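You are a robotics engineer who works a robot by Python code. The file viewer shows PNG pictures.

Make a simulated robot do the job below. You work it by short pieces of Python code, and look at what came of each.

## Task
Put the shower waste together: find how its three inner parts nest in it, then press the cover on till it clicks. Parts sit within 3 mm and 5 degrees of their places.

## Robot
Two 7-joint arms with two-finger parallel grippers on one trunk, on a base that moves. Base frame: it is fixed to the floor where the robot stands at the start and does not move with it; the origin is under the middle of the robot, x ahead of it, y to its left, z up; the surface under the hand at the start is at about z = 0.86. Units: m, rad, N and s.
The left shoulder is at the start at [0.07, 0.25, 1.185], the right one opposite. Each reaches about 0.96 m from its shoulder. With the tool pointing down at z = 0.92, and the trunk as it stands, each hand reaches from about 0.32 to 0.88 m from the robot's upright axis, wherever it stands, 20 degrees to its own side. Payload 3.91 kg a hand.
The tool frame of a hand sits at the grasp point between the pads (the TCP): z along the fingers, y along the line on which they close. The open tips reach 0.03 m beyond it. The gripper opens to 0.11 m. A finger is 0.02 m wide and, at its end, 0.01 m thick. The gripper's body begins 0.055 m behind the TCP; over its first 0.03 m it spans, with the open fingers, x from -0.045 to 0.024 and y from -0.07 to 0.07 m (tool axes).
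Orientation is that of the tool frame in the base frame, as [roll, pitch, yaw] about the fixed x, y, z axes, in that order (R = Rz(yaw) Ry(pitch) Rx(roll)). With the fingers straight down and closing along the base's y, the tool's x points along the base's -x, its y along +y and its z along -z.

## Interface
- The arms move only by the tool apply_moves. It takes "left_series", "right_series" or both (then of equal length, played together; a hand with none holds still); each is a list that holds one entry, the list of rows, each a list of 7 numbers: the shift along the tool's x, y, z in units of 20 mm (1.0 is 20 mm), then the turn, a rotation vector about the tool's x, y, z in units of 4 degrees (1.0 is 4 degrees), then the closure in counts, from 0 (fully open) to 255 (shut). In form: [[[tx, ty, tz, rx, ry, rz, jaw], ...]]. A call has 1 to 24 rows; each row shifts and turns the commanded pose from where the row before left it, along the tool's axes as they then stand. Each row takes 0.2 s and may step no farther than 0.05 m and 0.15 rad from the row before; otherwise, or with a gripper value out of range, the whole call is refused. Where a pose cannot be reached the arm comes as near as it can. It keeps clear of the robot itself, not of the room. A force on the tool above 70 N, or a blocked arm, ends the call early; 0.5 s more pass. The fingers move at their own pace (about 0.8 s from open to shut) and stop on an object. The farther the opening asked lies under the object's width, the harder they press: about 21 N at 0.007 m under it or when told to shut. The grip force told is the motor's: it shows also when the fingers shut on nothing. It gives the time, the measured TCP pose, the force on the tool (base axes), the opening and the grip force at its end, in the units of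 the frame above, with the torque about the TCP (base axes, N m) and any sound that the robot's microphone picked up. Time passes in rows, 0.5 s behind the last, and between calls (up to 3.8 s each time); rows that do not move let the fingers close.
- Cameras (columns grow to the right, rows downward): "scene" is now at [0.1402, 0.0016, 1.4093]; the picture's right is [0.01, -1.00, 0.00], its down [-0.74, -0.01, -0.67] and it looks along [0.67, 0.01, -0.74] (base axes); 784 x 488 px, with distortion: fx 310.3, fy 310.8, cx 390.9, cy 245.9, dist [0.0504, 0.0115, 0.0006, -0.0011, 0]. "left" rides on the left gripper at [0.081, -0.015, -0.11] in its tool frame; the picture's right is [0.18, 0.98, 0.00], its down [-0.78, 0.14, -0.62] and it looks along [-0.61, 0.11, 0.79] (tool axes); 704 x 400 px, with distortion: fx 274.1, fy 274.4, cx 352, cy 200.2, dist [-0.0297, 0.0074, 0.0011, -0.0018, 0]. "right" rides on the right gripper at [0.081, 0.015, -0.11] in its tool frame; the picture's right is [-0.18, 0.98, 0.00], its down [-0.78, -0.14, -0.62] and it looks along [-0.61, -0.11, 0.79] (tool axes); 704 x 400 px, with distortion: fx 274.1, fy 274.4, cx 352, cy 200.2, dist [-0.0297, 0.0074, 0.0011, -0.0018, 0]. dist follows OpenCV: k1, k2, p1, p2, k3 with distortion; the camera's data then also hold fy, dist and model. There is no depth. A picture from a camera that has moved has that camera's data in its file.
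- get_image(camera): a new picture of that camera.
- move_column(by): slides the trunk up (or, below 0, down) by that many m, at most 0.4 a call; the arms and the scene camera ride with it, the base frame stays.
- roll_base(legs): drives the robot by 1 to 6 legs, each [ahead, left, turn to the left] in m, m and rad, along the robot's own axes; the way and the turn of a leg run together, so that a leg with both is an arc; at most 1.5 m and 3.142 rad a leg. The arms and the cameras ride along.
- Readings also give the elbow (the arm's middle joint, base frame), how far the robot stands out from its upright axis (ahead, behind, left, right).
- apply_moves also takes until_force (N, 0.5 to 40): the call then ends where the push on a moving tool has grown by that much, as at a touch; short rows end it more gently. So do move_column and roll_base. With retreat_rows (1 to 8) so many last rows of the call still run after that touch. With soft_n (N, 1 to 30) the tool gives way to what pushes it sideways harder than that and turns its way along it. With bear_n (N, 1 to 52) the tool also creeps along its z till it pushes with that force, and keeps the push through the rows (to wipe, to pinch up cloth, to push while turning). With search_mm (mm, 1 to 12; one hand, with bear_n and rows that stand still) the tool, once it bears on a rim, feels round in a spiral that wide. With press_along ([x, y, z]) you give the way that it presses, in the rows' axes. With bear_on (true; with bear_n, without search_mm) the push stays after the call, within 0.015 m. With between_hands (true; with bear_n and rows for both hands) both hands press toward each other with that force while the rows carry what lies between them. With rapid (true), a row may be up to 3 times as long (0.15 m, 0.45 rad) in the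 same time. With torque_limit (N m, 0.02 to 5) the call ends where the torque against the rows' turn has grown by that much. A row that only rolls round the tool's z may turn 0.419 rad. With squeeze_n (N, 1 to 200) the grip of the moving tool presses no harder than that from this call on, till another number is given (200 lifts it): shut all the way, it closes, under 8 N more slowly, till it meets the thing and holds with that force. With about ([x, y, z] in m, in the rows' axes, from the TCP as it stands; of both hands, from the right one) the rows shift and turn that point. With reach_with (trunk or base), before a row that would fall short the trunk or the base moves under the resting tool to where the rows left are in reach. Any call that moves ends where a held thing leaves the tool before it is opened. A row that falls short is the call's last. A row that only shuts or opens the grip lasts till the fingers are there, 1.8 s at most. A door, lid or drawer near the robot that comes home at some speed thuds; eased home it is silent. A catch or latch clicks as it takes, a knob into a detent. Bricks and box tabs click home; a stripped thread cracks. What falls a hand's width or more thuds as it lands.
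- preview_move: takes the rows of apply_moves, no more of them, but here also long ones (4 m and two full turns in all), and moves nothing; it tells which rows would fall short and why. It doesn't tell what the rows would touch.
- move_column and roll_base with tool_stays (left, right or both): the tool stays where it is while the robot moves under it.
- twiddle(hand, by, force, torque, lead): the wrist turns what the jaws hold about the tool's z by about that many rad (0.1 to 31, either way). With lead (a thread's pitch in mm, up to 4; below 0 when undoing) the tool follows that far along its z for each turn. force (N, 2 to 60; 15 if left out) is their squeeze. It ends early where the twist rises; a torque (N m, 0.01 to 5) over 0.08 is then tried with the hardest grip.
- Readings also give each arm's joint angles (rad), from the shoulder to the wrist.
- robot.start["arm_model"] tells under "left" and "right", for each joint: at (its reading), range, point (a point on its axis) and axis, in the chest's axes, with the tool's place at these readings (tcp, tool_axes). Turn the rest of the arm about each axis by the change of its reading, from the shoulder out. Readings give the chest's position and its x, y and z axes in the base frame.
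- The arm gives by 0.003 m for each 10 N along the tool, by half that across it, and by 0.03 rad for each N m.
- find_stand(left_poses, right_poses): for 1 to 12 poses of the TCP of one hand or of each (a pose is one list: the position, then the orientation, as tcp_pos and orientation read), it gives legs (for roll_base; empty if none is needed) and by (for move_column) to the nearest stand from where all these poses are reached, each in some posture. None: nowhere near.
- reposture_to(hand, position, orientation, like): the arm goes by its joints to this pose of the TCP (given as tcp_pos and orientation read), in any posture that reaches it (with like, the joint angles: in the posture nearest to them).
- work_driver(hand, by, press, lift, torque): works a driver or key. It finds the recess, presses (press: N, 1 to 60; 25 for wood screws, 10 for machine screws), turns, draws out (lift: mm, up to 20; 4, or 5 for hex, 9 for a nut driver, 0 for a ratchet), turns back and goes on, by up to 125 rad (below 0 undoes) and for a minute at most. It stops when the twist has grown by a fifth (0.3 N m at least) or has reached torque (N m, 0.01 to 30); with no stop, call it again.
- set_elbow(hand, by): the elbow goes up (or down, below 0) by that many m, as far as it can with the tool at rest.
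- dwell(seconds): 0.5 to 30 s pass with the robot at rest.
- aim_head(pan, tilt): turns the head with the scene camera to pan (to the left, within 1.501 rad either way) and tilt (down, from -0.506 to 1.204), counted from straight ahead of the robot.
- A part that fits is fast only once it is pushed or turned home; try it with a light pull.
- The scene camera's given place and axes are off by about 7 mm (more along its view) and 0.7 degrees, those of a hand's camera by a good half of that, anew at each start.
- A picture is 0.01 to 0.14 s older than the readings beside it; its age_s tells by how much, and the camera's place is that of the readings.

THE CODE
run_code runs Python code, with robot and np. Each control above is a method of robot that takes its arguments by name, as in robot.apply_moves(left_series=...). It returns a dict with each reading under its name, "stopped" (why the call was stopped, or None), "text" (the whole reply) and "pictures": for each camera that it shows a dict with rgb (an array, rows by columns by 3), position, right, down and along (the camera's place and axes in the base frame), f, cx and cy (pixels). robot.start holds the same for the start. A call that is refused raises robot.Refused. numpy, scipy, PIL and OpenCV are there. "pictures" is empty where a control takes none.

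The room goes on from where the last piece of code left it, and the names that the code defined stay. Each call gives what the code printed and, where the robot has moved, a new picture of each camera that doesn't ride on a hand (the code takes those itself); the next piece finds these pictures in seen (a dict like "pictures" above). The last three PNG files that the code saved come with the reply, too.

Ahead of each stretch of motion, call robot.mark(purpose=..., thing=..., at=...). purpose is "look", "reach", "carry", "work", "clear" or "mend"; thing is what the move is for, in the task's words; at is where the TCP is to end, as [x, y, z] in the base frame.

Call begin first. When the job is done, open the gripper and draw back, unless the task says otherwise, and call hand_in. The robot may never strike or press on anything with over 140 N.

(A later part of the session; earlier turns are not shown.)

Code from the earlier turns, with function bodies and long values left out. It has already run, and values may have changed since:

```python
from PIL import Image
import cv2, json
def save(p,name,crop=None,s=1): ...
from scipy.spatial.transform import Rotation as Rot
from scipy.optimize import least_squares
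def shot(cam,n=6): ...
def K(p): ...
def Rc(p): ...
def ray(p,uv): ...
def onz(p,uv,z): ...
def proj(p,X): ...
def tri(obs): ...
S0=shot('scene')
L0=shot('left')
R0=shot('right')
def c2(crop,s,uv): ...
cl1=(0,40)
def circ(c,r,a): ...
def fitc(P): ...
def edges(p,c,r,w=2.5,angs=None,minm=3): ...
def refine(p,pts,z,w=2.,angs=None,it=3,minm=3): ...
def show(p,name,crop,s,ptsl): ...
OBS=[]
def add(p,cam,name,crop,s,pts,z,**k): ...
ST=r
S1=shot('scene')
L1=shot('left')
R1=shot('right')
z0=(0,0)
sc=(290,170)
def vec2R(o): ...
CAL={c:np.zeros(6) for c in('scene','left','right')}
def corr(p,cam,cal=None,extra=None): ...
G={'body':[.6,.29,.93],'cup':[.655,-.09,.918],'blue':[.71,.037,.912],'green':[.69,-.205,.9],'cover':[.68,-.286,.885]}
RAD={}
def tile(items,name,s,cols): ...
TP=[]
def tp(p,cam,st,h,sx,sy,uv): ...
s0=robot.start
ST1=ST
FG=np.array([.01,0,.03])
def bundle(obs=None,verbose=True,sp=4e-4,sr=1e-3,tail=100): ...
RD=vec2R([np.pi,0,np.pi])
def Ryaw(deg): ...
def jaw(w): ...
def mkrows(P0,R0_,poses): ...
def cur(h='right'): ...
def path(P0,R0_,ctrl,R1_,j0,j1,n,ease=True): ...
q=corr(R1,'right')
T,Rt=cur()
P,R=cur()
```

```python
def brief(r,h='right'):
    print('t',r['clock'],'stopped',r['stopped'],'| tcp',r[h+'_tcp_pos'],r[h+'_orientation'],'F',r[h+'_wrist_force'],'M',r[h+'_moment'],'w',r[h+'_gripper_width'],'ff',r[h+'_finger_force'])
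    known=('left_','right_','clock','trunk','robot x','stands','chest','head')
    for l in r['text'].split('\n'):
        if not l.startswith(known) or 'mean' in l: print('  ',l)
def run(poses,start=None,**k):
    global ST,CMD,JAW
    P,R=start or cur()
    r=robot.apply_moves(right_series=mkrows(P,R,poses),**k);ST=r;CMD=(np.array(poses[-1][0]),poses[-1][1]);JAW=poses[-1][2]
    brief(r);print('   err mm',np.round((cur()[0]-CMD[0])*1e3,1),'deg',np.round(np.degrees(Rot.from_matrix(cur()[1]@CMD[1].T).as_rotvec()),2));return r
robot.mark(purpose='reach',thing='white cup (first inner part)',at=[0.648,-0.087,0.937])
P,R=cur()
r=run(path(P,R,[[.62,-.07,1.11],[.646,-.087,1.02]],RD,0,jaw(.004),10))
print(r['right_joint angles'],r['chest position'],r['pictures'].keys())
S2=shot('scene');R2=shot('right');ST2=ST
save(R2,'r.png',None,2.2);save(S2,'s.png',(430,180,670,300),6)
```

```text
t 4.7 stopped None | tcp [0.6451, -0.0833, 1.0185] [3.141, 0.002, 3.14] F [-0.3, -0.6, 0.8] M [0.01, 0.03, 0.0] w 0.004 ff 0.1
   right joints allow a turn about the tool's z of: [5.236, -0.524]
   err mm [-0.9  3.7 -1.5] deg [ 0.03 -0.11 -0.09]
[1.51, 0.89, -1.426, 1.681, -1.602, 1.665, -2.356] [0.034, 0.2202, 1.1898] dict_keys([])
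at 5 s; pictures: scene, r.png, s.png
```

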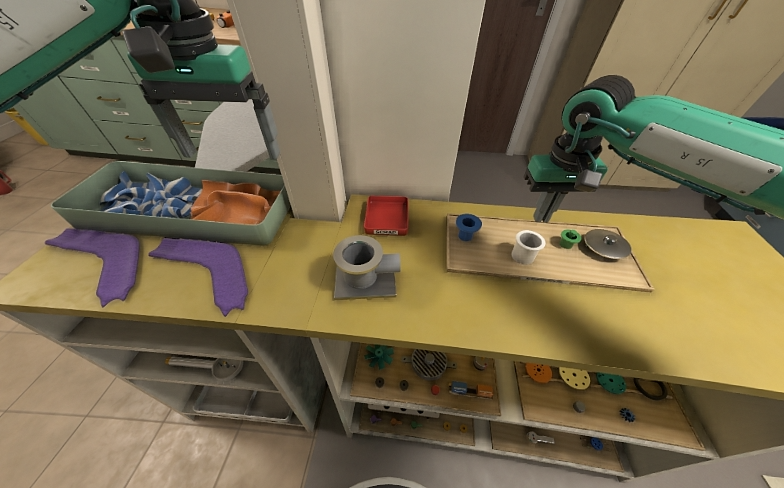

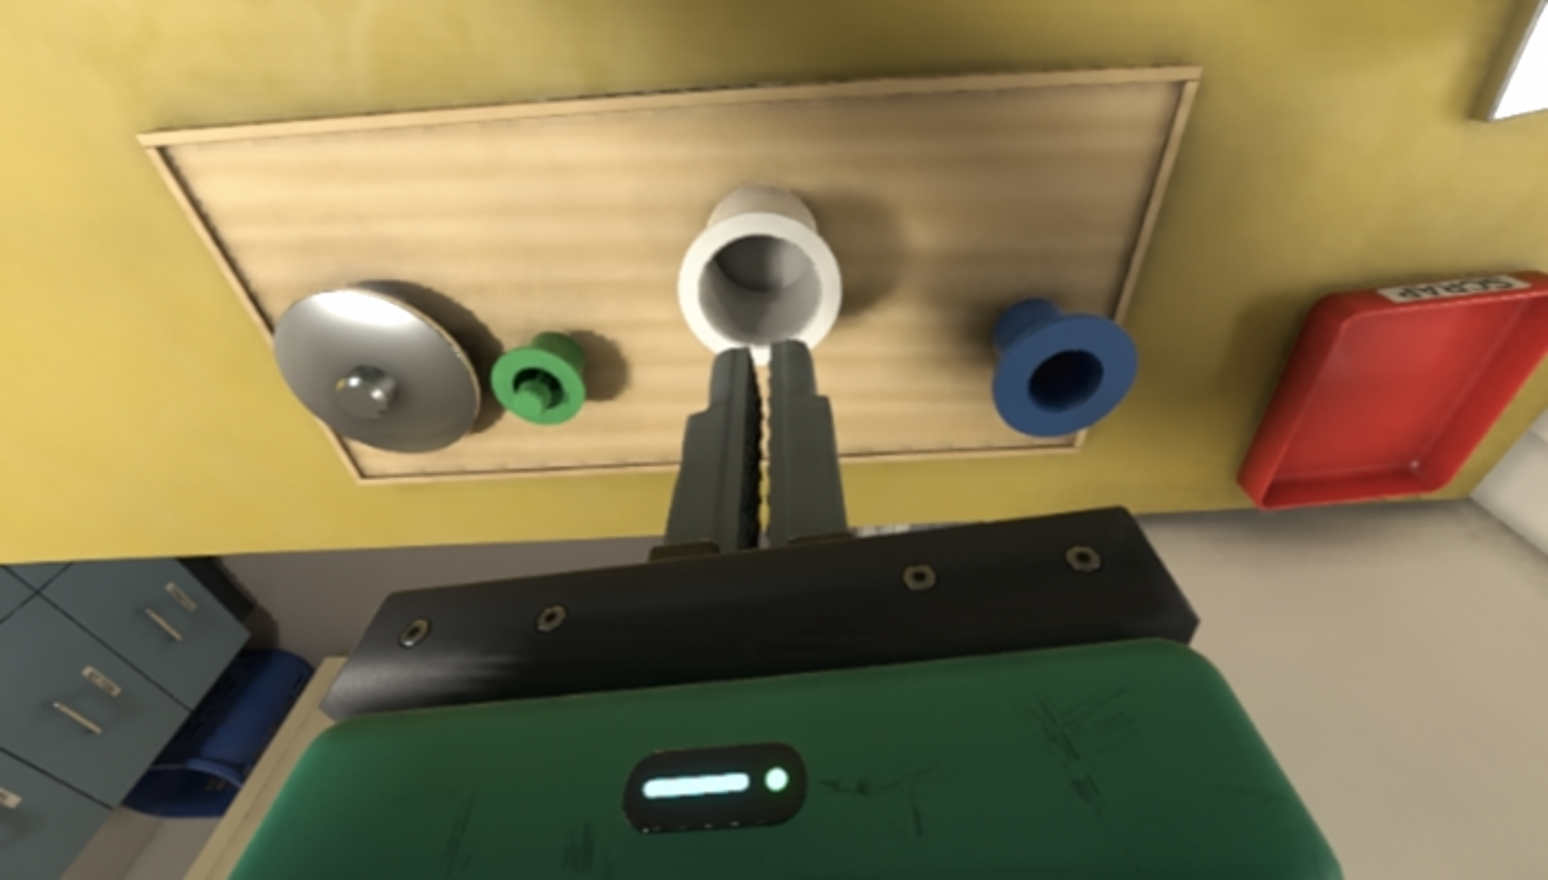

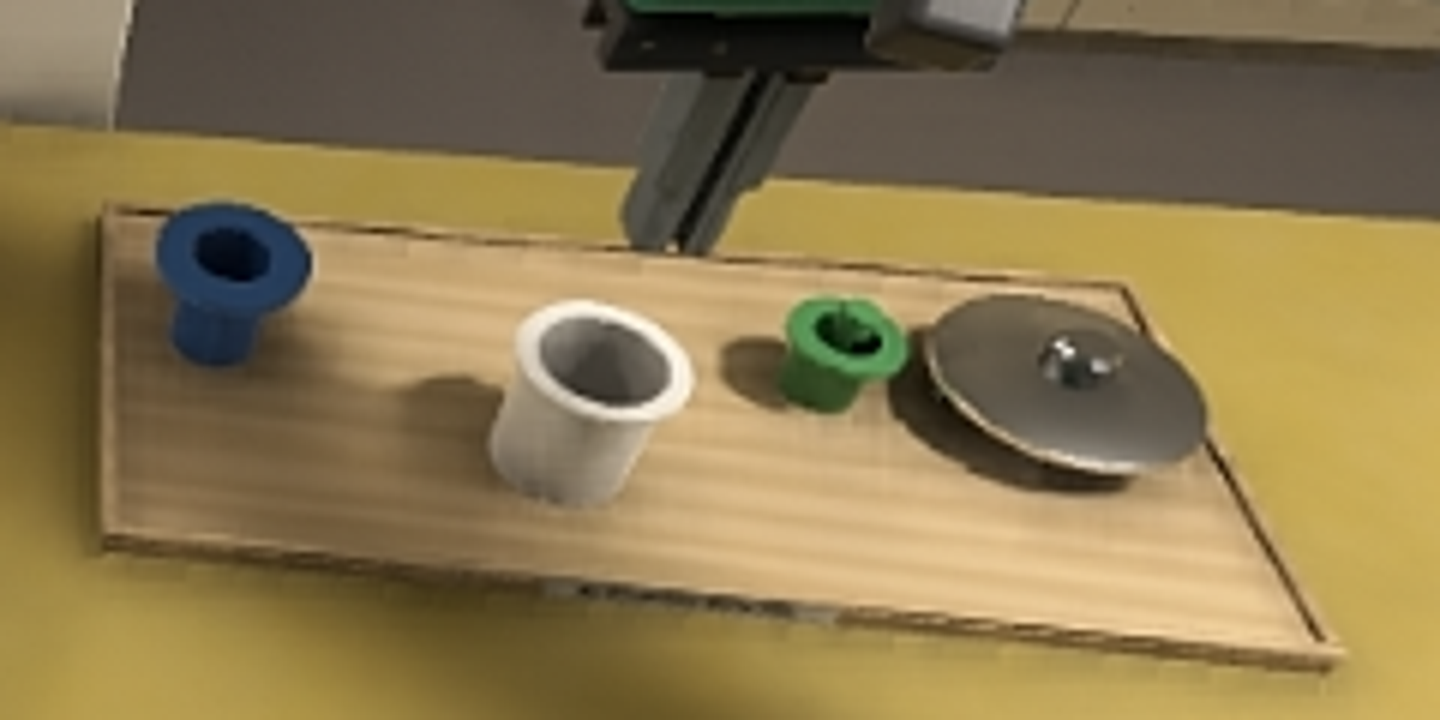

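```python
def auto(p,cam,name,w=2.5,angs=None,D=None,minm=3,it=3):
    q=corr(p,cam);c=G[name.split('_')[0]];r=RAD[name] if D is None else D/2
    x,e,sd=refine(q,proj(q,circ(c,r,np.arange(0,6.2,1.))),c[2],w=w,angs=angs,minm=minm,it=it)
    print(cam,name,np.round(x[:2],4),'D',round(2*x[2],4),len(e),round(sd*1e3,2))
    OBS[:]=[o for o in OBS if not(o[0] is p and o[2]==name)];OBS.append((p,cam,name,e))
print(ST['text'])
auto(R2,'right','cup_o',angs=range(50,315,5),w=4);auto(R2,'right','cup_i',w=4,angs=range(40,330,5))
auto(R2,'right','blue_o',w=4);auto(R2,'right','blue_i',w=4);auto(R2,'right','green_o',w=4)
for n in('cup_o','blue_o','blue_i','green_o','body_i'): auto(S2,'scene',n,w=2)
auto(S2,'scene','cup_i',w=1.5);auto(S2,'scene','body_o',angs=range(-85,100,5))
L2=shot('left')
for n in('blue_o','blue_i','body_o','body_i'): auto(L2,'left',n,w=3)
show(R2,'r.png',(110,70,530,220),3.7,[o[3] for o in OBS if o[0] is R2])
save(R2,'r2.png',(115,115,285,215),9)
save(R2,'r3.png',(295,80,405,210),8)
```

```text
clock: 4.7
left_tcp_pos: [0.5857, 0.4494, 1.1943]
left_orientation: [3.141, -0.001, 3.139]
left_wrist_force: [0.9, -0.4, -0.2]
left_moment: [0.01, -0.02, -0.01]
left_gripper_width: 0.1101
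left_finger_force: 0.1
left_joint angles: [1.672, 0.764, -1.178, 1.766, -1.398, 2.005, -2.087]
left_elbow: [0.3962, 0.7309, 1.2273]
right_tcp_pos: [0.6451, -0.0833, 1.0185]
right_orientation: [3.141, 0.002, 3.14]
right_wrist_force: [-0.3, -0.6, 0.8]
right_moment: [0.01, 0.03, 0.0]
right_gripper_width: 0.004
right_finger_force: 0.1
right_joint angles: [1.51, 0.89, -1.426, 1.681, -1.602, 1.665, -2.356]
right_elbow: [0.3673, -0.3308, 1.1783]
right joints allow a turn about the tool's z of: [5.236, -0.524]
trunk travel left (down, up): [-0.62, 0.32]
robot x, y, heading: [0.0313, 0.2175, -0.002]
stands out: [0.671, 0.29, 0.596, 0.626]
chest position: [0.034, 0.2202, 1.1898]
chest axes: [[1.0, -0.0021, -0.0041], [0.0021, 1.0, 0.0002], [0.0041, -0.0002, 1.0]]
head pan, tilt: [0.014, 0.827]
right cup_o [ 0.6499 -0.087 ] D 0.0599 47 0.11
right cup_i [ 0.6498 -0.087 ] D 0.0447 53 0.23
right blue_o [0.713  0.0329] D 0.0608 63 0.52
right blue_i [0.7137 0.0337] D 0.0308 66 0.21
right green_o [ 0.6888 -0.198 ] D 0.0417 66 0.2
scene cup_o [ 0.649  -0.0856] D 0.06 39 0.19
scene blue_o [0.7124 0.0361] D 0.0617 62 0.8
scene blue_i [0.7131 0.036 ] D 0.0295 72 0.48
scene green_o [ 0.6875 -0.1969] D 0.0418 65 0.74
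scene body_i [0.5899 0.2839] D 0.0632 58 0.43
scene cup_i [ 0.6484 -0.0854] D 0.0446 68 0.23
scene body_o [0.5904 0.284 ] D 0.0995 32 0.2
left blue_o [0.7118 0.0348] D 0.062 71 1.13
left blue_i [0.7126 0.0344] D 0.0278 72 0.41
left body_o [0.5891 0.2821] D 0.1001 50 0.18
left body_i [0.5889 0.2828] D 0.0618 63 0.52
at 5 s; pictures: r.png, r2.png, r3.png
```

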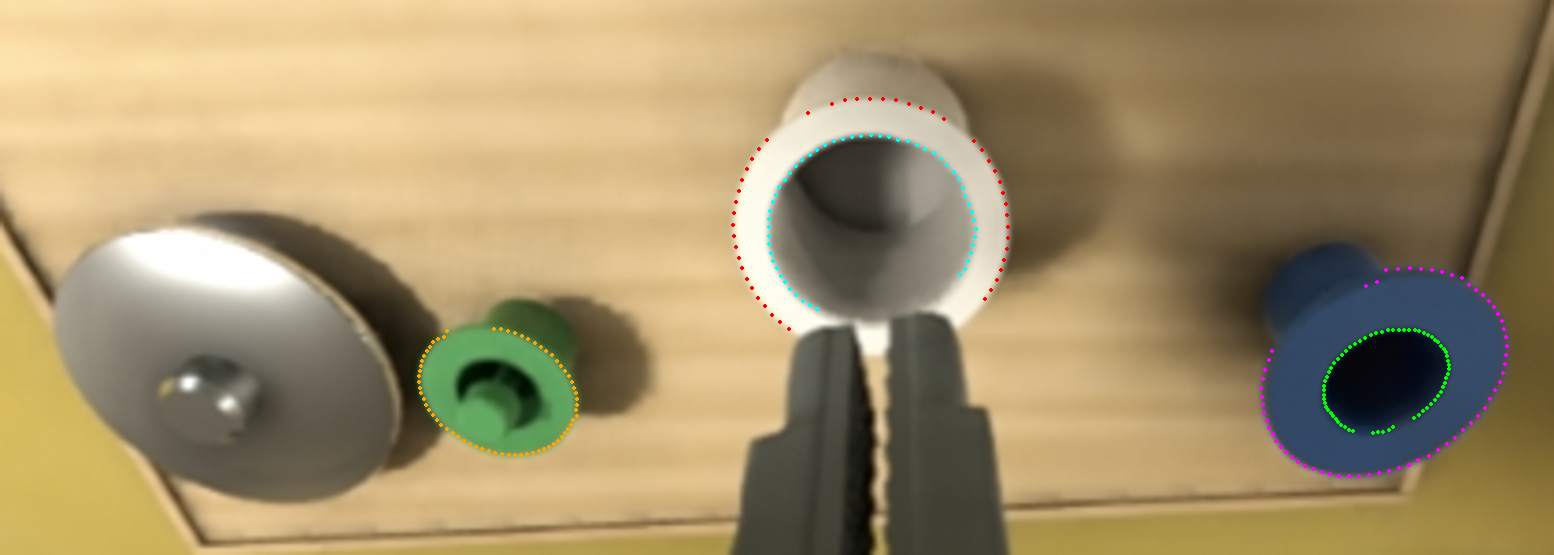

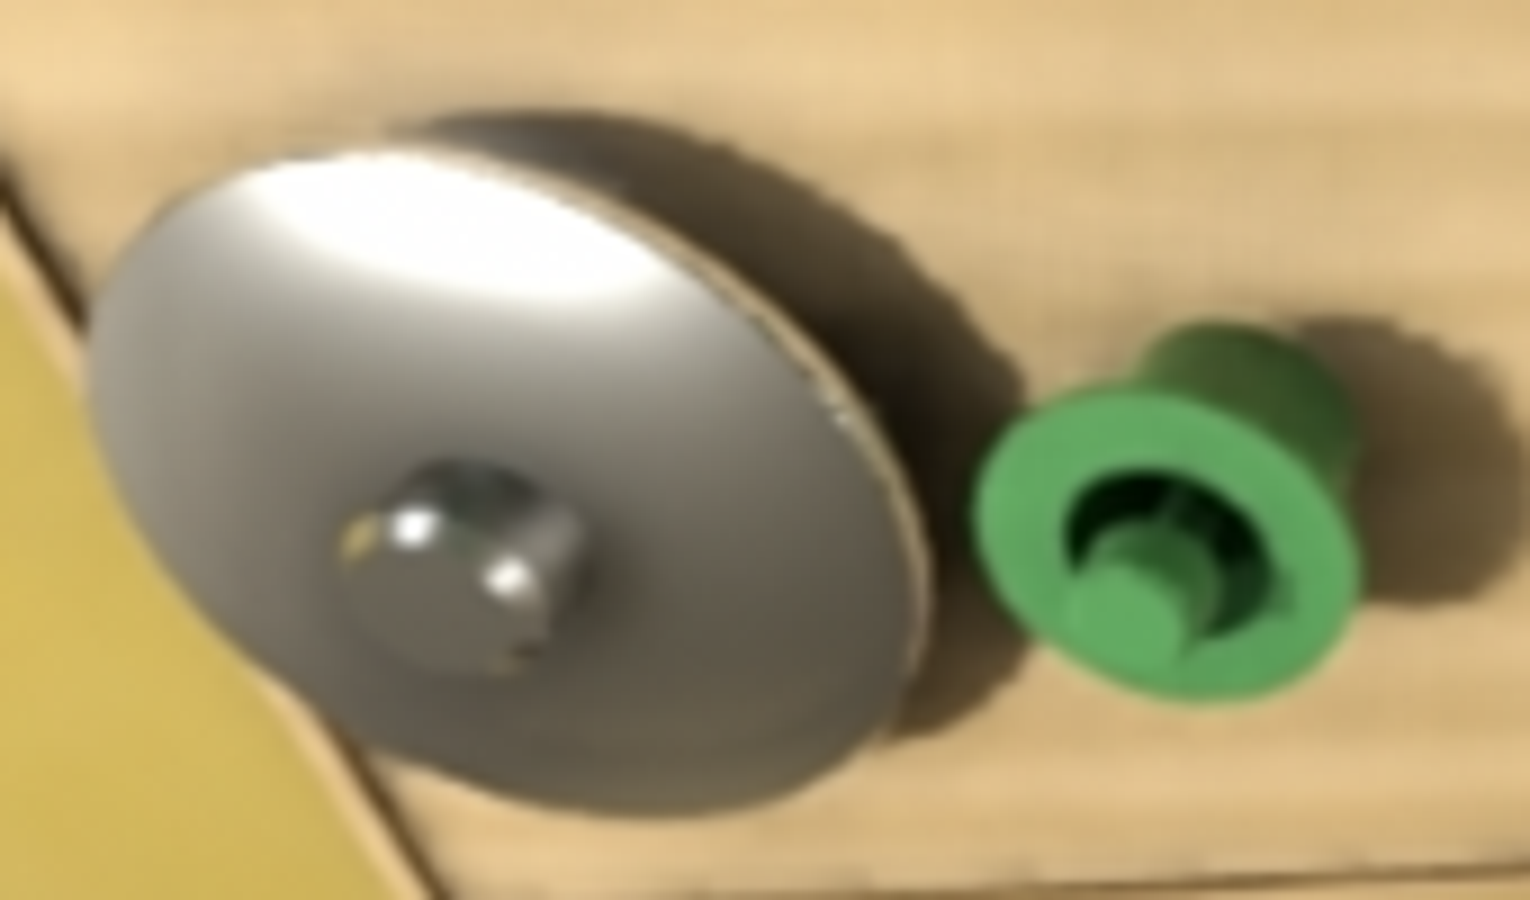

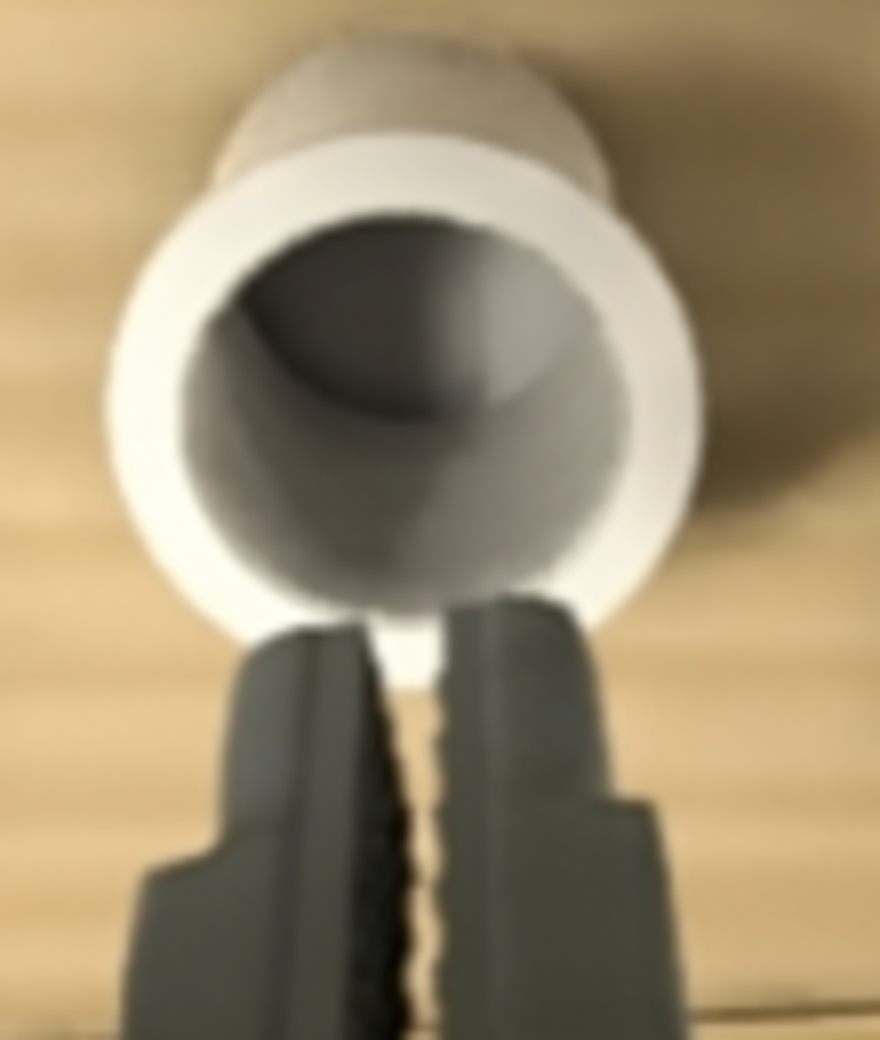

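```python
tp(R2,'right',ST2,'right',1,-1,c2((295,80),8,(365,620)));tp(R2,'right',ST2,'right',1,1,c2((295,80),8,(443,603)))
q=corr(R2,'right');cv=(115,115)
x,e,sd=refine(q,[c2(cv,9,u) for u in[(88,370),(160,215),(935,600),(850,760),(660,818),(420,770),(150,550),(700,250)]],.885,w=1.2);print(x,sd)
OBS.append((R2,'right','cover_o',e))
q=corr(S2,'scene')
x,e,sd=refine(q,[c2((430,180),6,u) for u in[(925,345),(1010,294),(1150,335),(1207,420),(1120,477),(990,435)]],.885,w=1.2);print(x,sd)
OBS.append((S2,'scene','cover_o',e))
q=corr(L0,'left')
x,e,sd=refine(q,[c2(cl1,6,u) for u in[(10,150),(100,240),(192,400),(90,470),(10,452)]],.885,w=1.2);print(x,sd)
OBS.append((L0,'left','cover_o',e))
OBS[:]=[o for o in OBS if not(o[0] is L2 and o[2].startswith('blue'))]
bundle(tail=20,sp=7e-4,sr=1.5e-3)
q=corr(R2,'right');qs=corr(S2,'scene');ql=corr(L0,'left');ql2=corr(L2,'left')
def rz(q,crop,s,pts,c,zs):
    for z in zs:
        P=onz(q,[c2(crop,s,u) for u in pts],z).reshape(-1,3);print('  z',z,np.round(np.hypot(P[:,0]-c[0],P[:,1]-c[1])*1e3,1))
print('cup base');rz(q,(295,80),8,[(400,30),(250,110),(575,115)],G['cup'],[.86,.865,.87])
rz(qs,(430,180),6,[(560,505),(492,450),(612,490)],G['cup'],[.86,.865,.87])
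print('cup floor');rz(q,(295,80),8,[(400,422),(270,345),(560,365)],G['cup'],[.865,.87,.875])
print('body floor');rz(ql,(345,65),12,[(400,572),(240,490),(520,545)],G['body'],[.86,.865,.87,.875,.88])
print('blue base');rz(qs,(430,180),6,[(215,366),(172,335),(252,350)],G['blue'],[.86,.865,.87])
print('green base');rz(q,cv,9,[(1220,320),(1150,360),(1345,400)],G['green'],[.86,.865,.87])
print('green pin');rz(q,cv,9,[(1110,565),(1160,588),(1187,635),(1072,595)],G['green'],[.908,.91,.912,.914,.916])
print('knob top');rz(q,cv,9,[(338,560),(400,505),(480,525),(548,620),(500,675)],G['cover'],[.895,.9,.905,.91])
print('knob base');rz(q,cv,9,[(400,480),(460,458),(540,485),(585,550)],G['cover'],[.88,.885,.89,.895])
```

```text
[ 0.67942551 -0.28167036  0.04755916] 0.0004703333257458989
[ 0.68102523 -0.28134669  0.04756483] 0.0007675552892797814
[ 0.67599798 -0.2808317   0.04640851] 0.0005529886300896199
cost 540.0 finger [ 9.76  0.89 30.05]
scene [ 3.3 -4.7  0.7  6.8  7.7  0.9] +- [0.9 1.3 1.  2.  1.6 1.3]
left [ 0.3 -0.7  4.9 10.  -2.1  2.5] +- [0.5 0.8 1.  2.  1.6 1.3]
right [ 1.1 -2.3 -7.8  2.2  8.4 -6.8] +- [0.5 0.7 1.  1.7 1.4 1.2]
blue [0.7135 0.0339 0.917 ] +- [0.6 0.3 1.2]
body [0.5895 0.2826 0.9459] +- [0.5 0.3 1.1]
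cover [ 0.6746 -0.2769  0.8899] +- [0.8 0.6 1.4]
cup [ 0.6487 -0.0869  0.9261] +- [0.5 0.3 1.2]
green [ 0.6875 -0.1984  0.9006] +- [0.7 0.5 1.4]
{'blue_i': 30.4, 'blue_o': 60.4, 'body_i': 62.3, 'body_o': 100.0, 'cover_o': 92.8, 'cup_i': 44.5, 'cup_o': 60.1, 'green_o': 41.8}
[('r', 5, 'cup_i', -0.23, 0.14), ('r', 5, 'body_o', 0.33, 0.23), ('r', 5, 'body_i', -0.37, 0.5), ('r', 6, 'cup_o', -0.1, 0.19), ('r', 6, 'cup_i', 0.22, 0.29), ('r', 6, 'blue_o', 0.19, 0.66), ('r', 6, 'blue_i', 0.25, 0.32), ('r', 6, 'green_o', -0.02, 0.19), ('s', 7, 'cup_o', -0.04, 0.08), ('s', 7, 'blue_o', 0.14, 0.29), ('s', 7, 'blue_i', -0.17, 0.2), ('s', 7, 'green_o', -0.02, 0.25), ('s', 7, 'body_i', 0.21, 0.22), ('s', 7, 'cup_i', 0.03, 0.13), ('s', 7, 'body_o', 0.05, 0.12), ('l', 8, 'body_o', 0.08, 0.29), ('l', 8, 'body_i', -0.16, 0.55), ('r', 6, 'cover_o', -0.01, 0.4), ('s', 7, 'cover_o', 0.12, 0.29), ('l', 0, 'cover_o', -0.07, 0.4)]
tips rms 0.4304200895987642
[[ 0.9 -0.6  0.6 -0.1  1.2  1.1]
 [-0.4  0.1 -0.3  0.3 -1.2 -1.2]
 [-1.8  0.4 -0.5  0.1  3.1 -0.9]
 [ 0.2 -0.5 -0.7  1.1 -1.6  2.4]
 [ 0.5  0.   0.2 -0.1  1.1  0.5]
 [ 0.   0.1  0.  -0.1 -0.2 -0.2]]
cup base
  z 0.86 [20.5 22.5 22.7]
  z 0.865 [21.8 22.9 23.2]
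  z 0.87 [23.1 23.4 23.8]
  z 0.86 [13.2 23.3 23. ]
  z 0.865 [17.5 23.1 21.6]
  z 0.87 [22.1 24.  21.5]
cup floor
  z 0.865 [27.5 24.9 27.2]
  z 0.87 [25.2 23.2 25.6]
  z 0.875 [23.  21.6 24. ]
body floor
  z 0.86 [36.  32.3 36.6]
  z 0.865 [34.2 31.2 34.8]
  z 0.87 [32.5 30.2 33. ]
  z 0.875 [30.7 29.2 31.1]
  z 0.88 [28.9 28.3 29.3]
blue base
  z 0.86 [ 5.7 18.6 18.3]
  z 0.865 [10.4 17.1 16.1]
  z 0.87 [15.3 17.2 15.5]
green base
  z 0.86 [ 7.5 13.9 10.6]
  z 0.865 [ 9.2 12.2 11.4]
  z 0.87 [11.7 11.4 13.1]
green pin
  z 0.908 [3.6 2.1 8.1 8.5]
  z 0.91 [3.8 2.7 7.3 7.3]
  z 0.912 [4.6 3.9 6.9 6.2]
  z 0.914 [5.8 5.4 6.8 5.5]
  z 0.916 [7.2 6.9 7.2 5.3]
knob top
  z 0.895 [20.3  9.5  1.1 13.6 22.7]
  z 0.9 [15.4  7.5  4.1 11.5 18.2]
  z 0.905 [11.1  8.7  9.1 11.5 14.3]
  z 0.91 [ 8.2 12.2 14.1 13.7 11.7]
knob base
  z 0.88 [20.3 11.4  5.2 13.5]
  z 0.885 [15.9  8.   1.2 10.5]
  z 0.89 [12.2  6.7  4.7  9.3]
  z 0.895 [ 9.7  8.6  9.4 10.5]
at 5 s; pictures: none, as the robot has not moved
```

```python
P,R=cur();tg=np.array([0.6492,-0.0868,0.937])
ps=path(P,R,[[tg[0],tg[1],0.99],[tg[0],tg[1],0.97],tg],RD,JAW,JAW,7)
r=run(ps)
if np.linalg.norm(cur()[0]-tg)<0.0025 and np.linalg.norm(r['right_wrist_force'])<3:
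    r=run([(tg,RD,jaw(.016)),(tg,RD,jaw(.022)),(tg,RD,jaw(.028))])
R3=shot('right');ST3=ST
save(R3,'r.png',(230,60,480,290),5)
```

```text
t 6.4 stopped None | tcp [0.65, -0.0876, 0.9387] [3.141, 0.001, 3.14] F [-0.1, -1.4, -0.5] M [0.0, 0.02, 0.01] w 0.004 ff 0.0
   right joints allow a turn about the tool's z of: [5.411, -0.524]
   err mm [ 0.8 -0.8  1.7] deg [ 0.03 -0.06 -0.09]
t 11.9 stopped None | tcp [0.6495, -0.0861, 0.938] [3.137, -0.004, -3.133] F [0.0, 0.6, 0.0] M [-0.04, 0.0, -0.02] w 0.0204 ff 0.0
   left_mean force: [0.16, 0.14, -0.11]
   right_mean force: [0.0, 0.01, 0.14]
   right joints allow a turn about the tool's z of: [5.411, -0.524]
   err mm [0.3 0.7 1. ] deg [0.26 0.23 0.49]
at 14 s; pictures: scene, r.png
```

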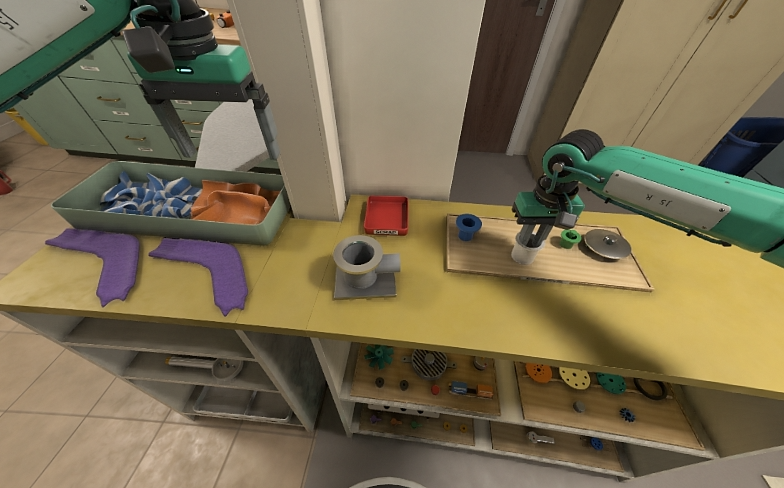

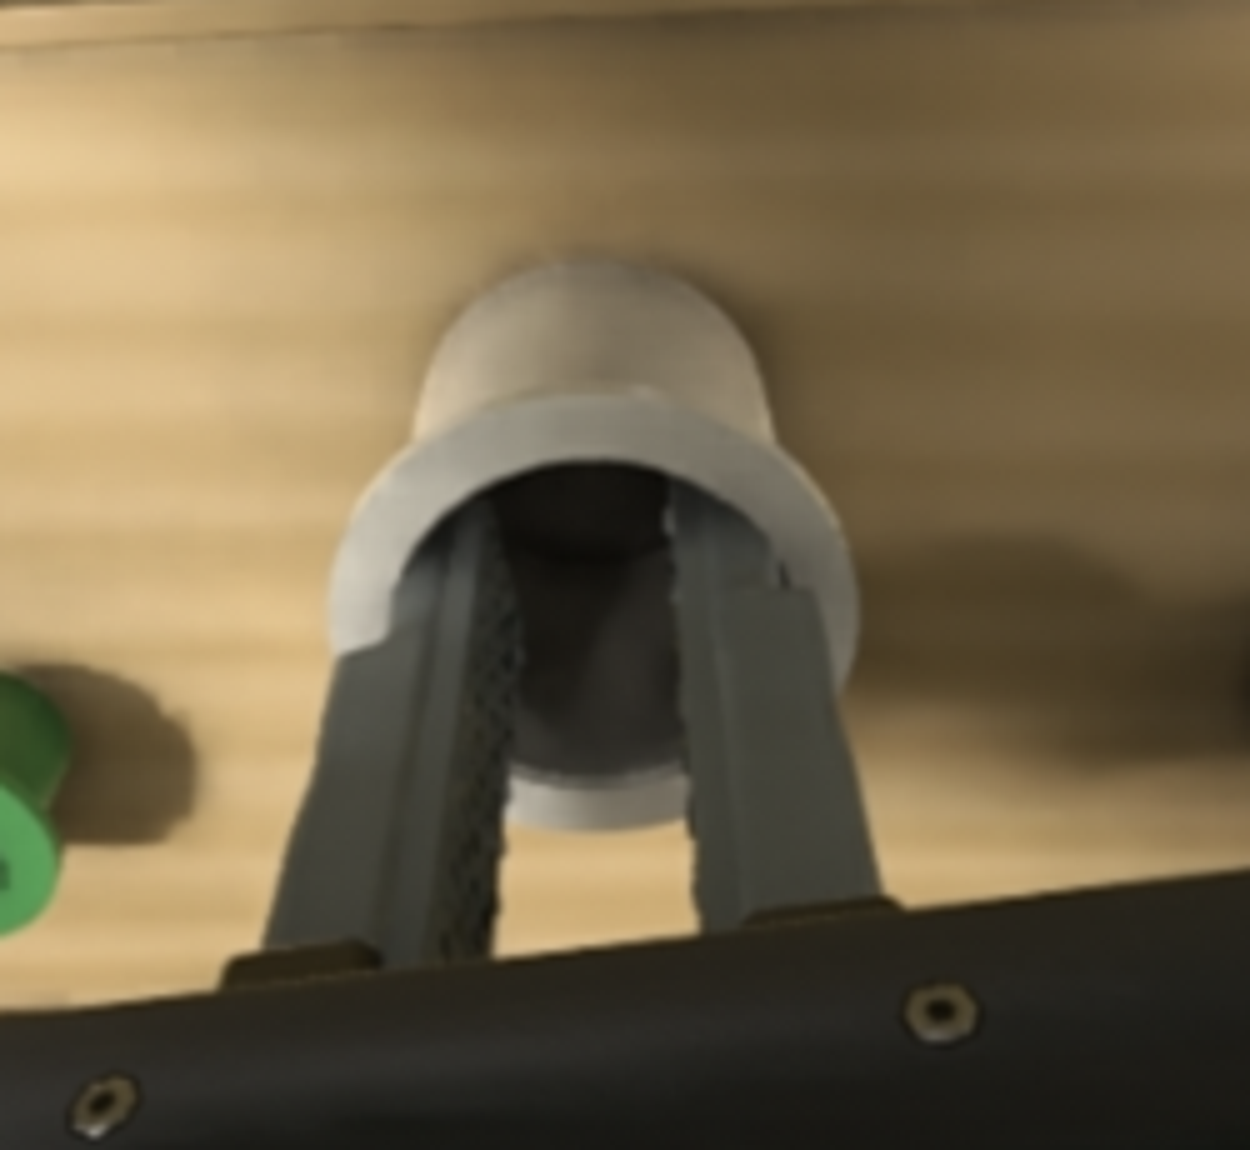

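```python
robot.mark(purpose='carry',thing='white cup (first inner part) into the waste body',at=[0.5895,0.2826,0.94])
P,R=cur()
r=run(path(P,R,[[.6492,-.0868,.968]],RD,JAW,JAW,3))
R4=shot('right',3);ST4=ST
save(R4,'r.png',(230,60,480,290),4)
```

```text
t 15.2 stopped None | tcp [0.6488, -0.0868, 0.9681] [-3.138, 0.002, -3.142] F [0.3, -0.2, 0.9] M [-0.01, 0.0, -0.01] w 0.0204 ff 0.0
   right joints allow a turn about the tool's z of: [5.411, -0.524]
   err mm [-0.4  0.   0.1] deg [-0.21 -0.11 -0.02]
at 16 s; pictures: scene, r.png
```

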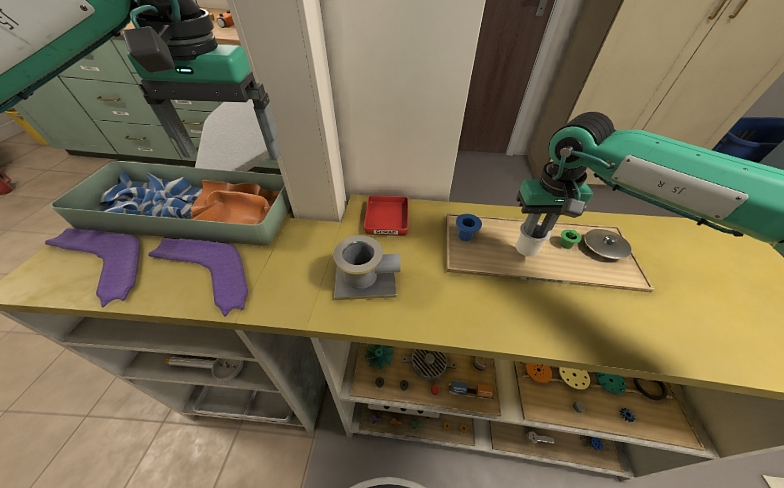

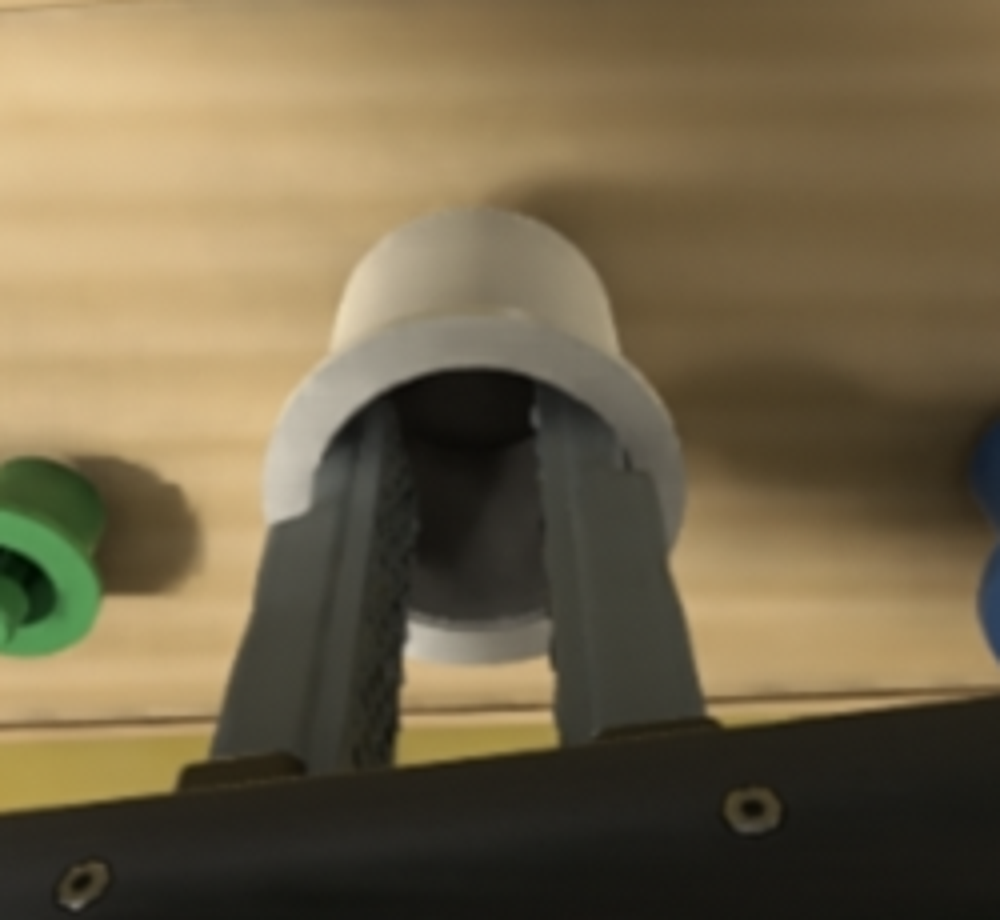

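```python
P,R=cur();PL,RL=cur('left')
ps=path(P,R,[[.64,-.07,1.06],[.595,.2,1.06],[.5895,.2826,1.035]],RD,JAW,JAW,14)
pl=path(PL,RL,[[.53,.52,1.194]],RL,0,0,7);pl+=[pl[-1]]*7
print(np.round([p[0] for p in ps],3))
rr=mkrows(P,R,ps);rl=mkrows(PL,RL,pl)
t=robot.preview_move(right_series=rr,left_series=rl)['text'];print(t)
if 'every row' in t:
    r=robot.apply_moves(right_series=rr,left_series=rl);ST=r;CMD=(ps[-1][0],RD);brief(r);brief(r,'left');print(r['chest position'])
    S5=shot('scene');R5=shot('right');L5=shot('left');ST5=ST
    save(R5,'r.png',(230,30,480,260),5);save(L5,'l.png',(0,0,352,200),4)
```

```text
[[ 0.647 -0.082  0.981]
 [ 0.644 -0.07   0.998]
 [ 0.64  -0.049  1.013]
 [ 0.634 -0.021  1.026]
 [ 0.628  0.011  1.035]
 [ 0.622  0.047  1.042]
 [ 0.616  0.084  1.046]
 [ 0.61   0.121  1.049]
 [ 0.605  0.158  1.049]
 [ 0.6    0.192  1.048]
 [ 0.596  0.223  1.046]
 [ 0.593  0.249  1.042]
 [ 0.591  0.269  1.038]
 [ 0.59   0.283  1.035]]
every row is in reach
t 22.5 stopped None | tcp [0.5899, 0.2834, 1.0342] [-3.14, 0.001, 3.141] F [0.0, 0.0, -0.9] M [0.01, -0.01, 0.02] w 0.0204 ff 0.0
   left joints allow a turn about the tool's z of: [0.873, -5.236]
   right joints allow a turn about the tool's z of: [4.712, -1.222]
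t 22.5 stopped None | tcp [0.5301, 0.5223, 1.1939] [-3.14, -0.002, 3.142] F [-0.2, 0.3, -0.3] M [0.03, 0.01, -0.02] w 0.1101 ff 0.1
   left joints allow a turn about the tool's z of: [0.873, -5.236]
   right joints allow a turn about the tool's z of: [4.712, -1.222]
[0.0343, 0.2201, 1.1846]
at 28 s; pictures: scene, r.png, l.png
```

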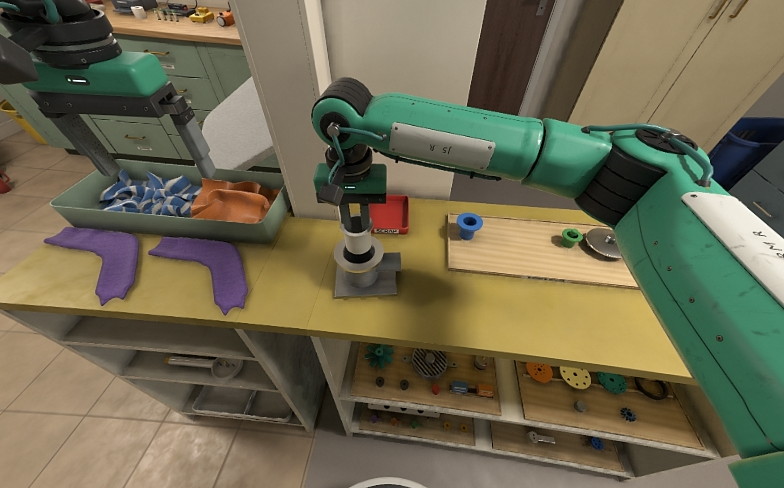

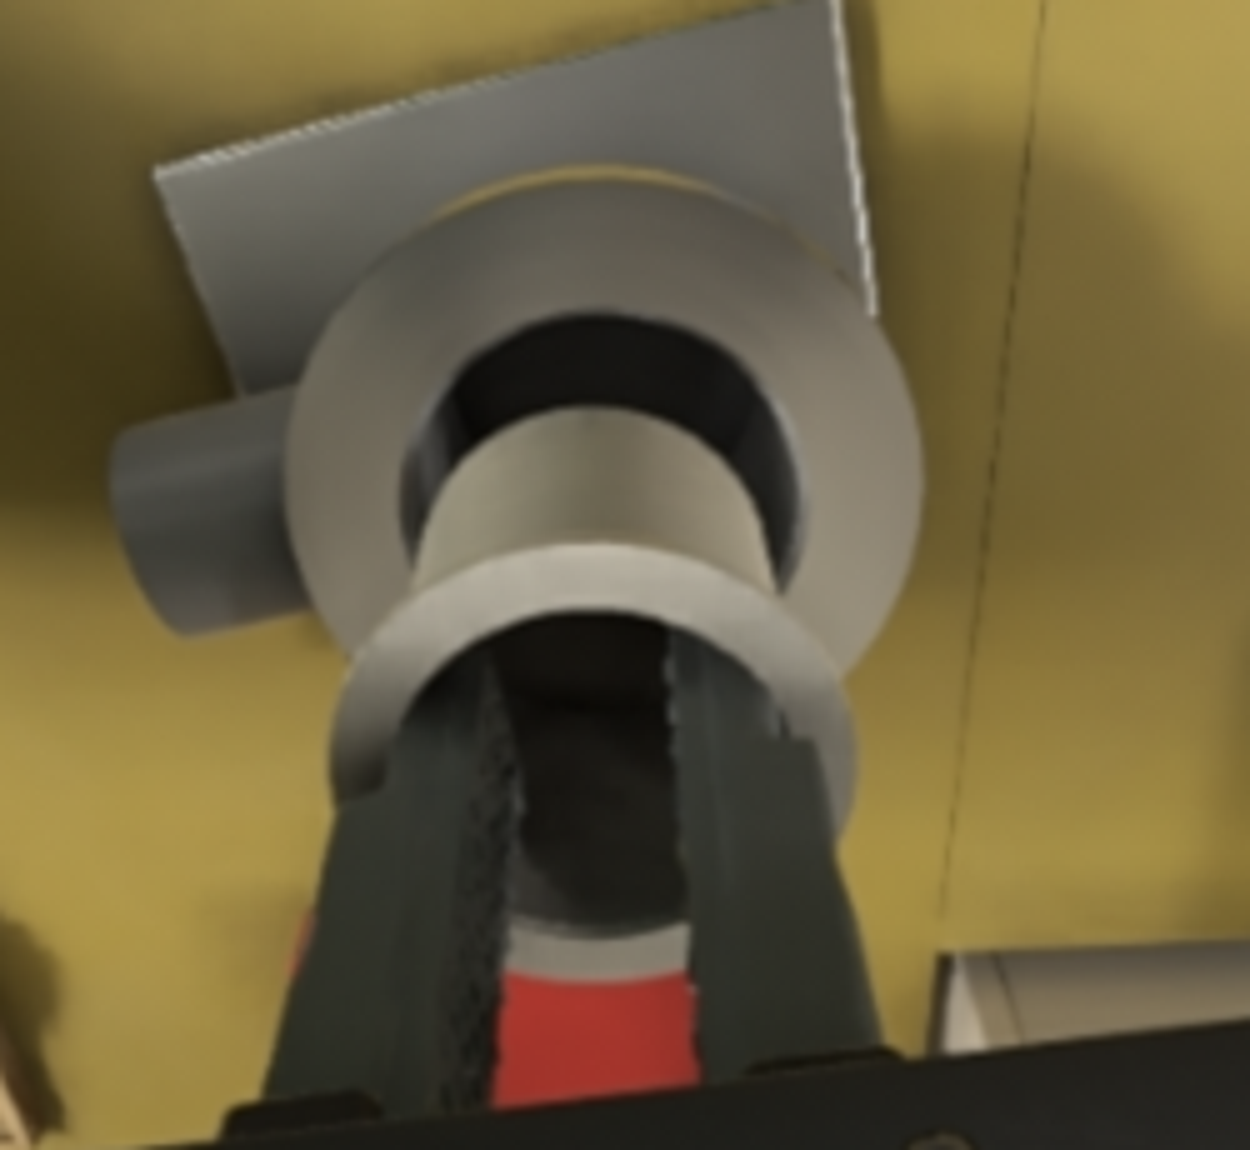

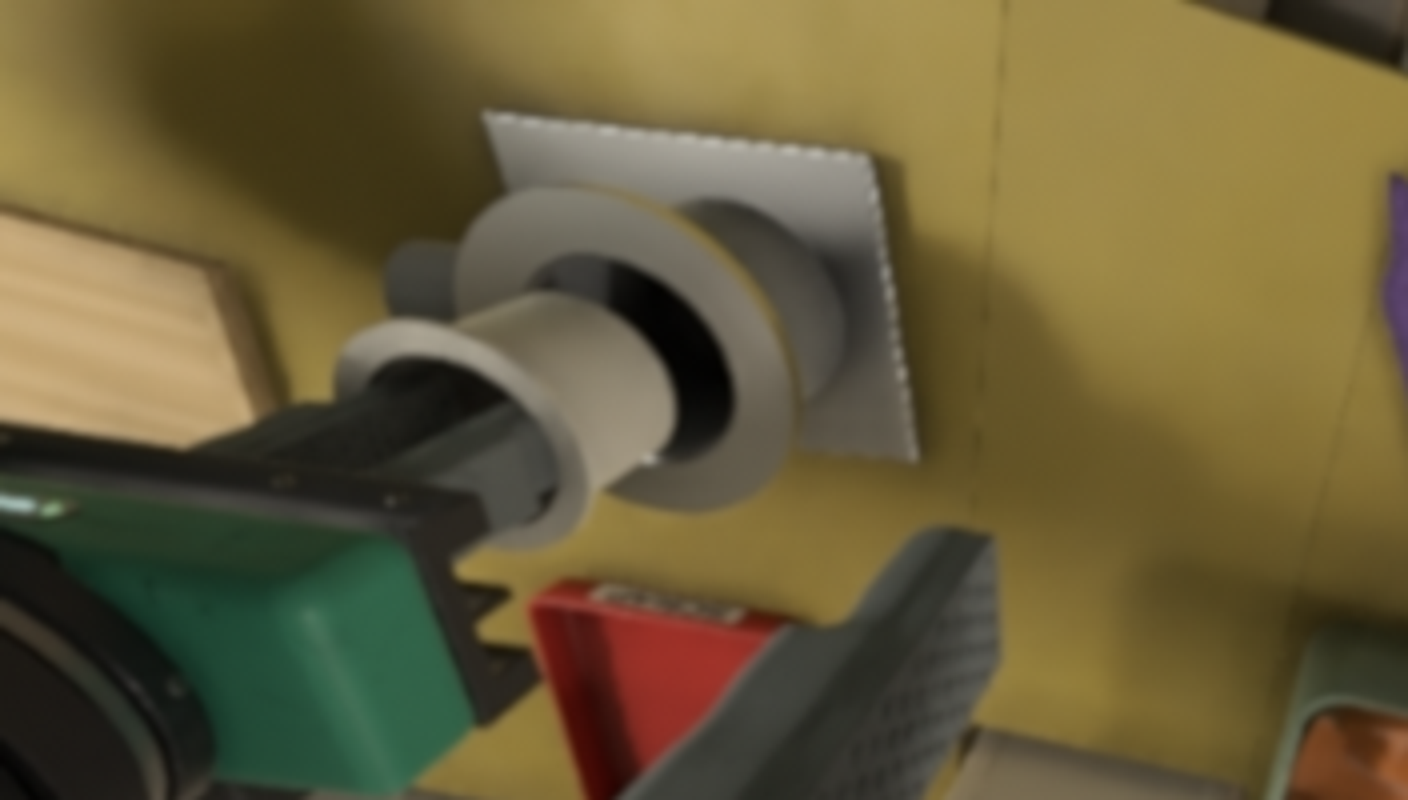

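```python
def fit3(q,es,rs,c0):
    def f(x): return np.concatenate([np.hypot(*(onz(q,e,x[2])[:,:2]-x[:2]).T)-r for e,r in zip(es,rs)])
    s=least_squares(f,c0,x_scale=1e-3,loss='soft_l1',f_scale=3e-4);return s.x,np.std(s.fun)
auto(R5,'right','body_o',w=4,angs=list(range(55,125,3))+list(range(240,310,3)))
auto(R5,'right','body_i',w=4,angs=range(85,280,4))
G['hcup']=cur()[0]+[0,0,-.012];RAD['hcup_o']=RAD['cup_o'];RAD['hcup_i']=RAD['cup_i']
auto(R5,'right','hcup_o',w=3,angs=list(range(95,270,4))+list(range(-20,16,4)))
auto(R5,'right','hcup_i',w=3,angs=range(125,240,4))
auto(L5,'left','body_o',w=2.5,angs=list(range(0,60,5))+list(range(200,275,5)))
auto(L5,'left','body_i',w=2.5,angs=range(40,215,5))
auto(L5,'left','hcup_o',w=2,angs=list(range(20,70,5))+list(range(180,250,5)))
auto(L5,'left','hcup_i',w=2,angs=range(120,230,5))
auto(S5,'scene','body_o',w=2,angs=list(range(45,100,5))+list(range(265,315,5)))
auto(S5,'scene','body_i',w=2,angs=range(100,265,5))
for n in('blue_o','blue_i','green_o'): auto(S5,'scene',n,w=2)
def ob(p,n): return [o[3] for o in OBS if o[0] is p and o[2]==n][0]
q=corr(R5,'right')
for n in('body','hcup'): print(n,fit3(q,[ob(R5,n+'_o'),ob(R5,n+'_i')],[RAD[n+'_o'],RAD[n+'_i']],G[n]))
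bundle(tail=13,sp=7e-4,sr=1.5e-3)
show(R5,'r.png',(270,50,430,240),5,[o[3] for o in OBS if o[0] is R5])
show(L5,'l.png',(70,30,230,150),6,[o[3] for o in OBS if o[0] is L5])
```

```text
right body_o [0.5908 0.2835] D 0.0997 38 0.09
right body_i [0.5895 0.2837] D 0.0603 40 0.26
right hcup_o [0.5889 0.2831] D 0.0595 46 0.14
right hcup_i [0.5893 0.2829] D 0.0456 29 0.06
left body_o [0.5918 0.282 ] D 0.1 26 0.13
left body_i [0.5923 0.2811] D 0.064 35 0.21
left hcup_o [0.5905 0.2827] D 0.06 24 0.21
left hcup_i [0.5927 0.2822] D 0.0478 22 0.1
scene body_o [0.59   0.2838] D 0.1 20 0.15
scene body_i [0.5901 0.2838] D 0.0637 30 0.16
scene blue_o [0.714 0.035] D 0.0602 61 0.27
scene blue_i [0.714  0.0351] D 0.0301 72 0.24
scene green_o [ 0.6878 -0.1971] D 0.042 55 0.44
body (array([0.59098556, 0.28341683, 0.94499969]), np.float64(0.00035433466605960367))
hcup (array([0.58950319, 0.28289762, 1.02114307]), np.float64(0.0002666673094025307))
cost 646.8 finger [ 9.76  0.88 30.05]
scene [ 3.  -5.1  0.8  6.1  8.7  1.7] +- [0.9 1.2 0.9 1.9 1.5 1.2]
left [ 0.6 -1.3  4.8  8.4 -2.8  3.9] +- [0.5 0.7 1.  1.8 1.5 1.3]
right [ 1.  -2.  -8.1  3.9  7.6 -6.4] +- [0.4 0.7 1.  1.6 1.3 1.2]
blue [0.7135 0.0338 0.9168] +- [0.6 0.3 1.2]
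body [0.5899 0.2827 0.9455] +- [0.5 0.3 1.1]
cover [ 0.6743 -0.2772  0.8895] +- [0.7 0.6 1.4]
cup [ 0.6487 -0.0871  0.9258] +- [0.5 0.3 1.2]
green [ 0.6873 -0.1987  0.9002] +- [0.7 0.5 1.3]
hcup [0.5894 0.2821 1.0208] +- [0.5 0.3 1.1]
{'blue_i': 30.4, 'blue_o': 60.4, 'body_i': 62.3, 'body_o': 100.0, 'cover_o': 92.9, 'cup_i': 44.5, 'cup_o': 60.2, 'green_o': 41.9, 'hcup_i': 45.3, 'hcup_o': 60.2}
[('r', 9, 'body_o', 0.02, 0.18), ('r', 9, 'body_i', -0.23, 0.6), ('r', 9, 'hcup_o', 0.02, 0.28), ('r', 9, 'hcup_i', 0.13, 0.2), ('l', 10, 'body_o', -0.06, 0.11), ('l', 10, 'body_i', 0.15, 0.35), ('l', 10, 'hcup_o', -0.0, 0.35), ('l', 10, 'hcup_i', -0.22, 0.25), ('s', 11, 'body_o', 0.06, 0.08), ('s', 11, 'body_i', 0.13, 0.11), ('s', 11, 'blue_o', -0.05, 0.11), ('s', 11, 'blue_i', -0.06, 0.09), ('s', 11, 'green_o', 0.02, 0.16)]
tips rms 0.4601628008294649
[[ 0.2 -0.6 -0.4  0.9 -1.4  2.7]
 [ 0.4  0.1  0.2 -0.   0.8  0.5]
 [-0.1  0.3  0.2 -0.6 -0.2 -0.5]
 [-0.4  0.1 -0.7  1.7 -0.8 -0.4]
 [ 0.4 -0.9 -0.4  0.4 -0.1  1.1]
 [ 0.3 -0.1  0.3 -0.2  0.9  0.4]]
at 28 s; pictures: r.png, l.png
```

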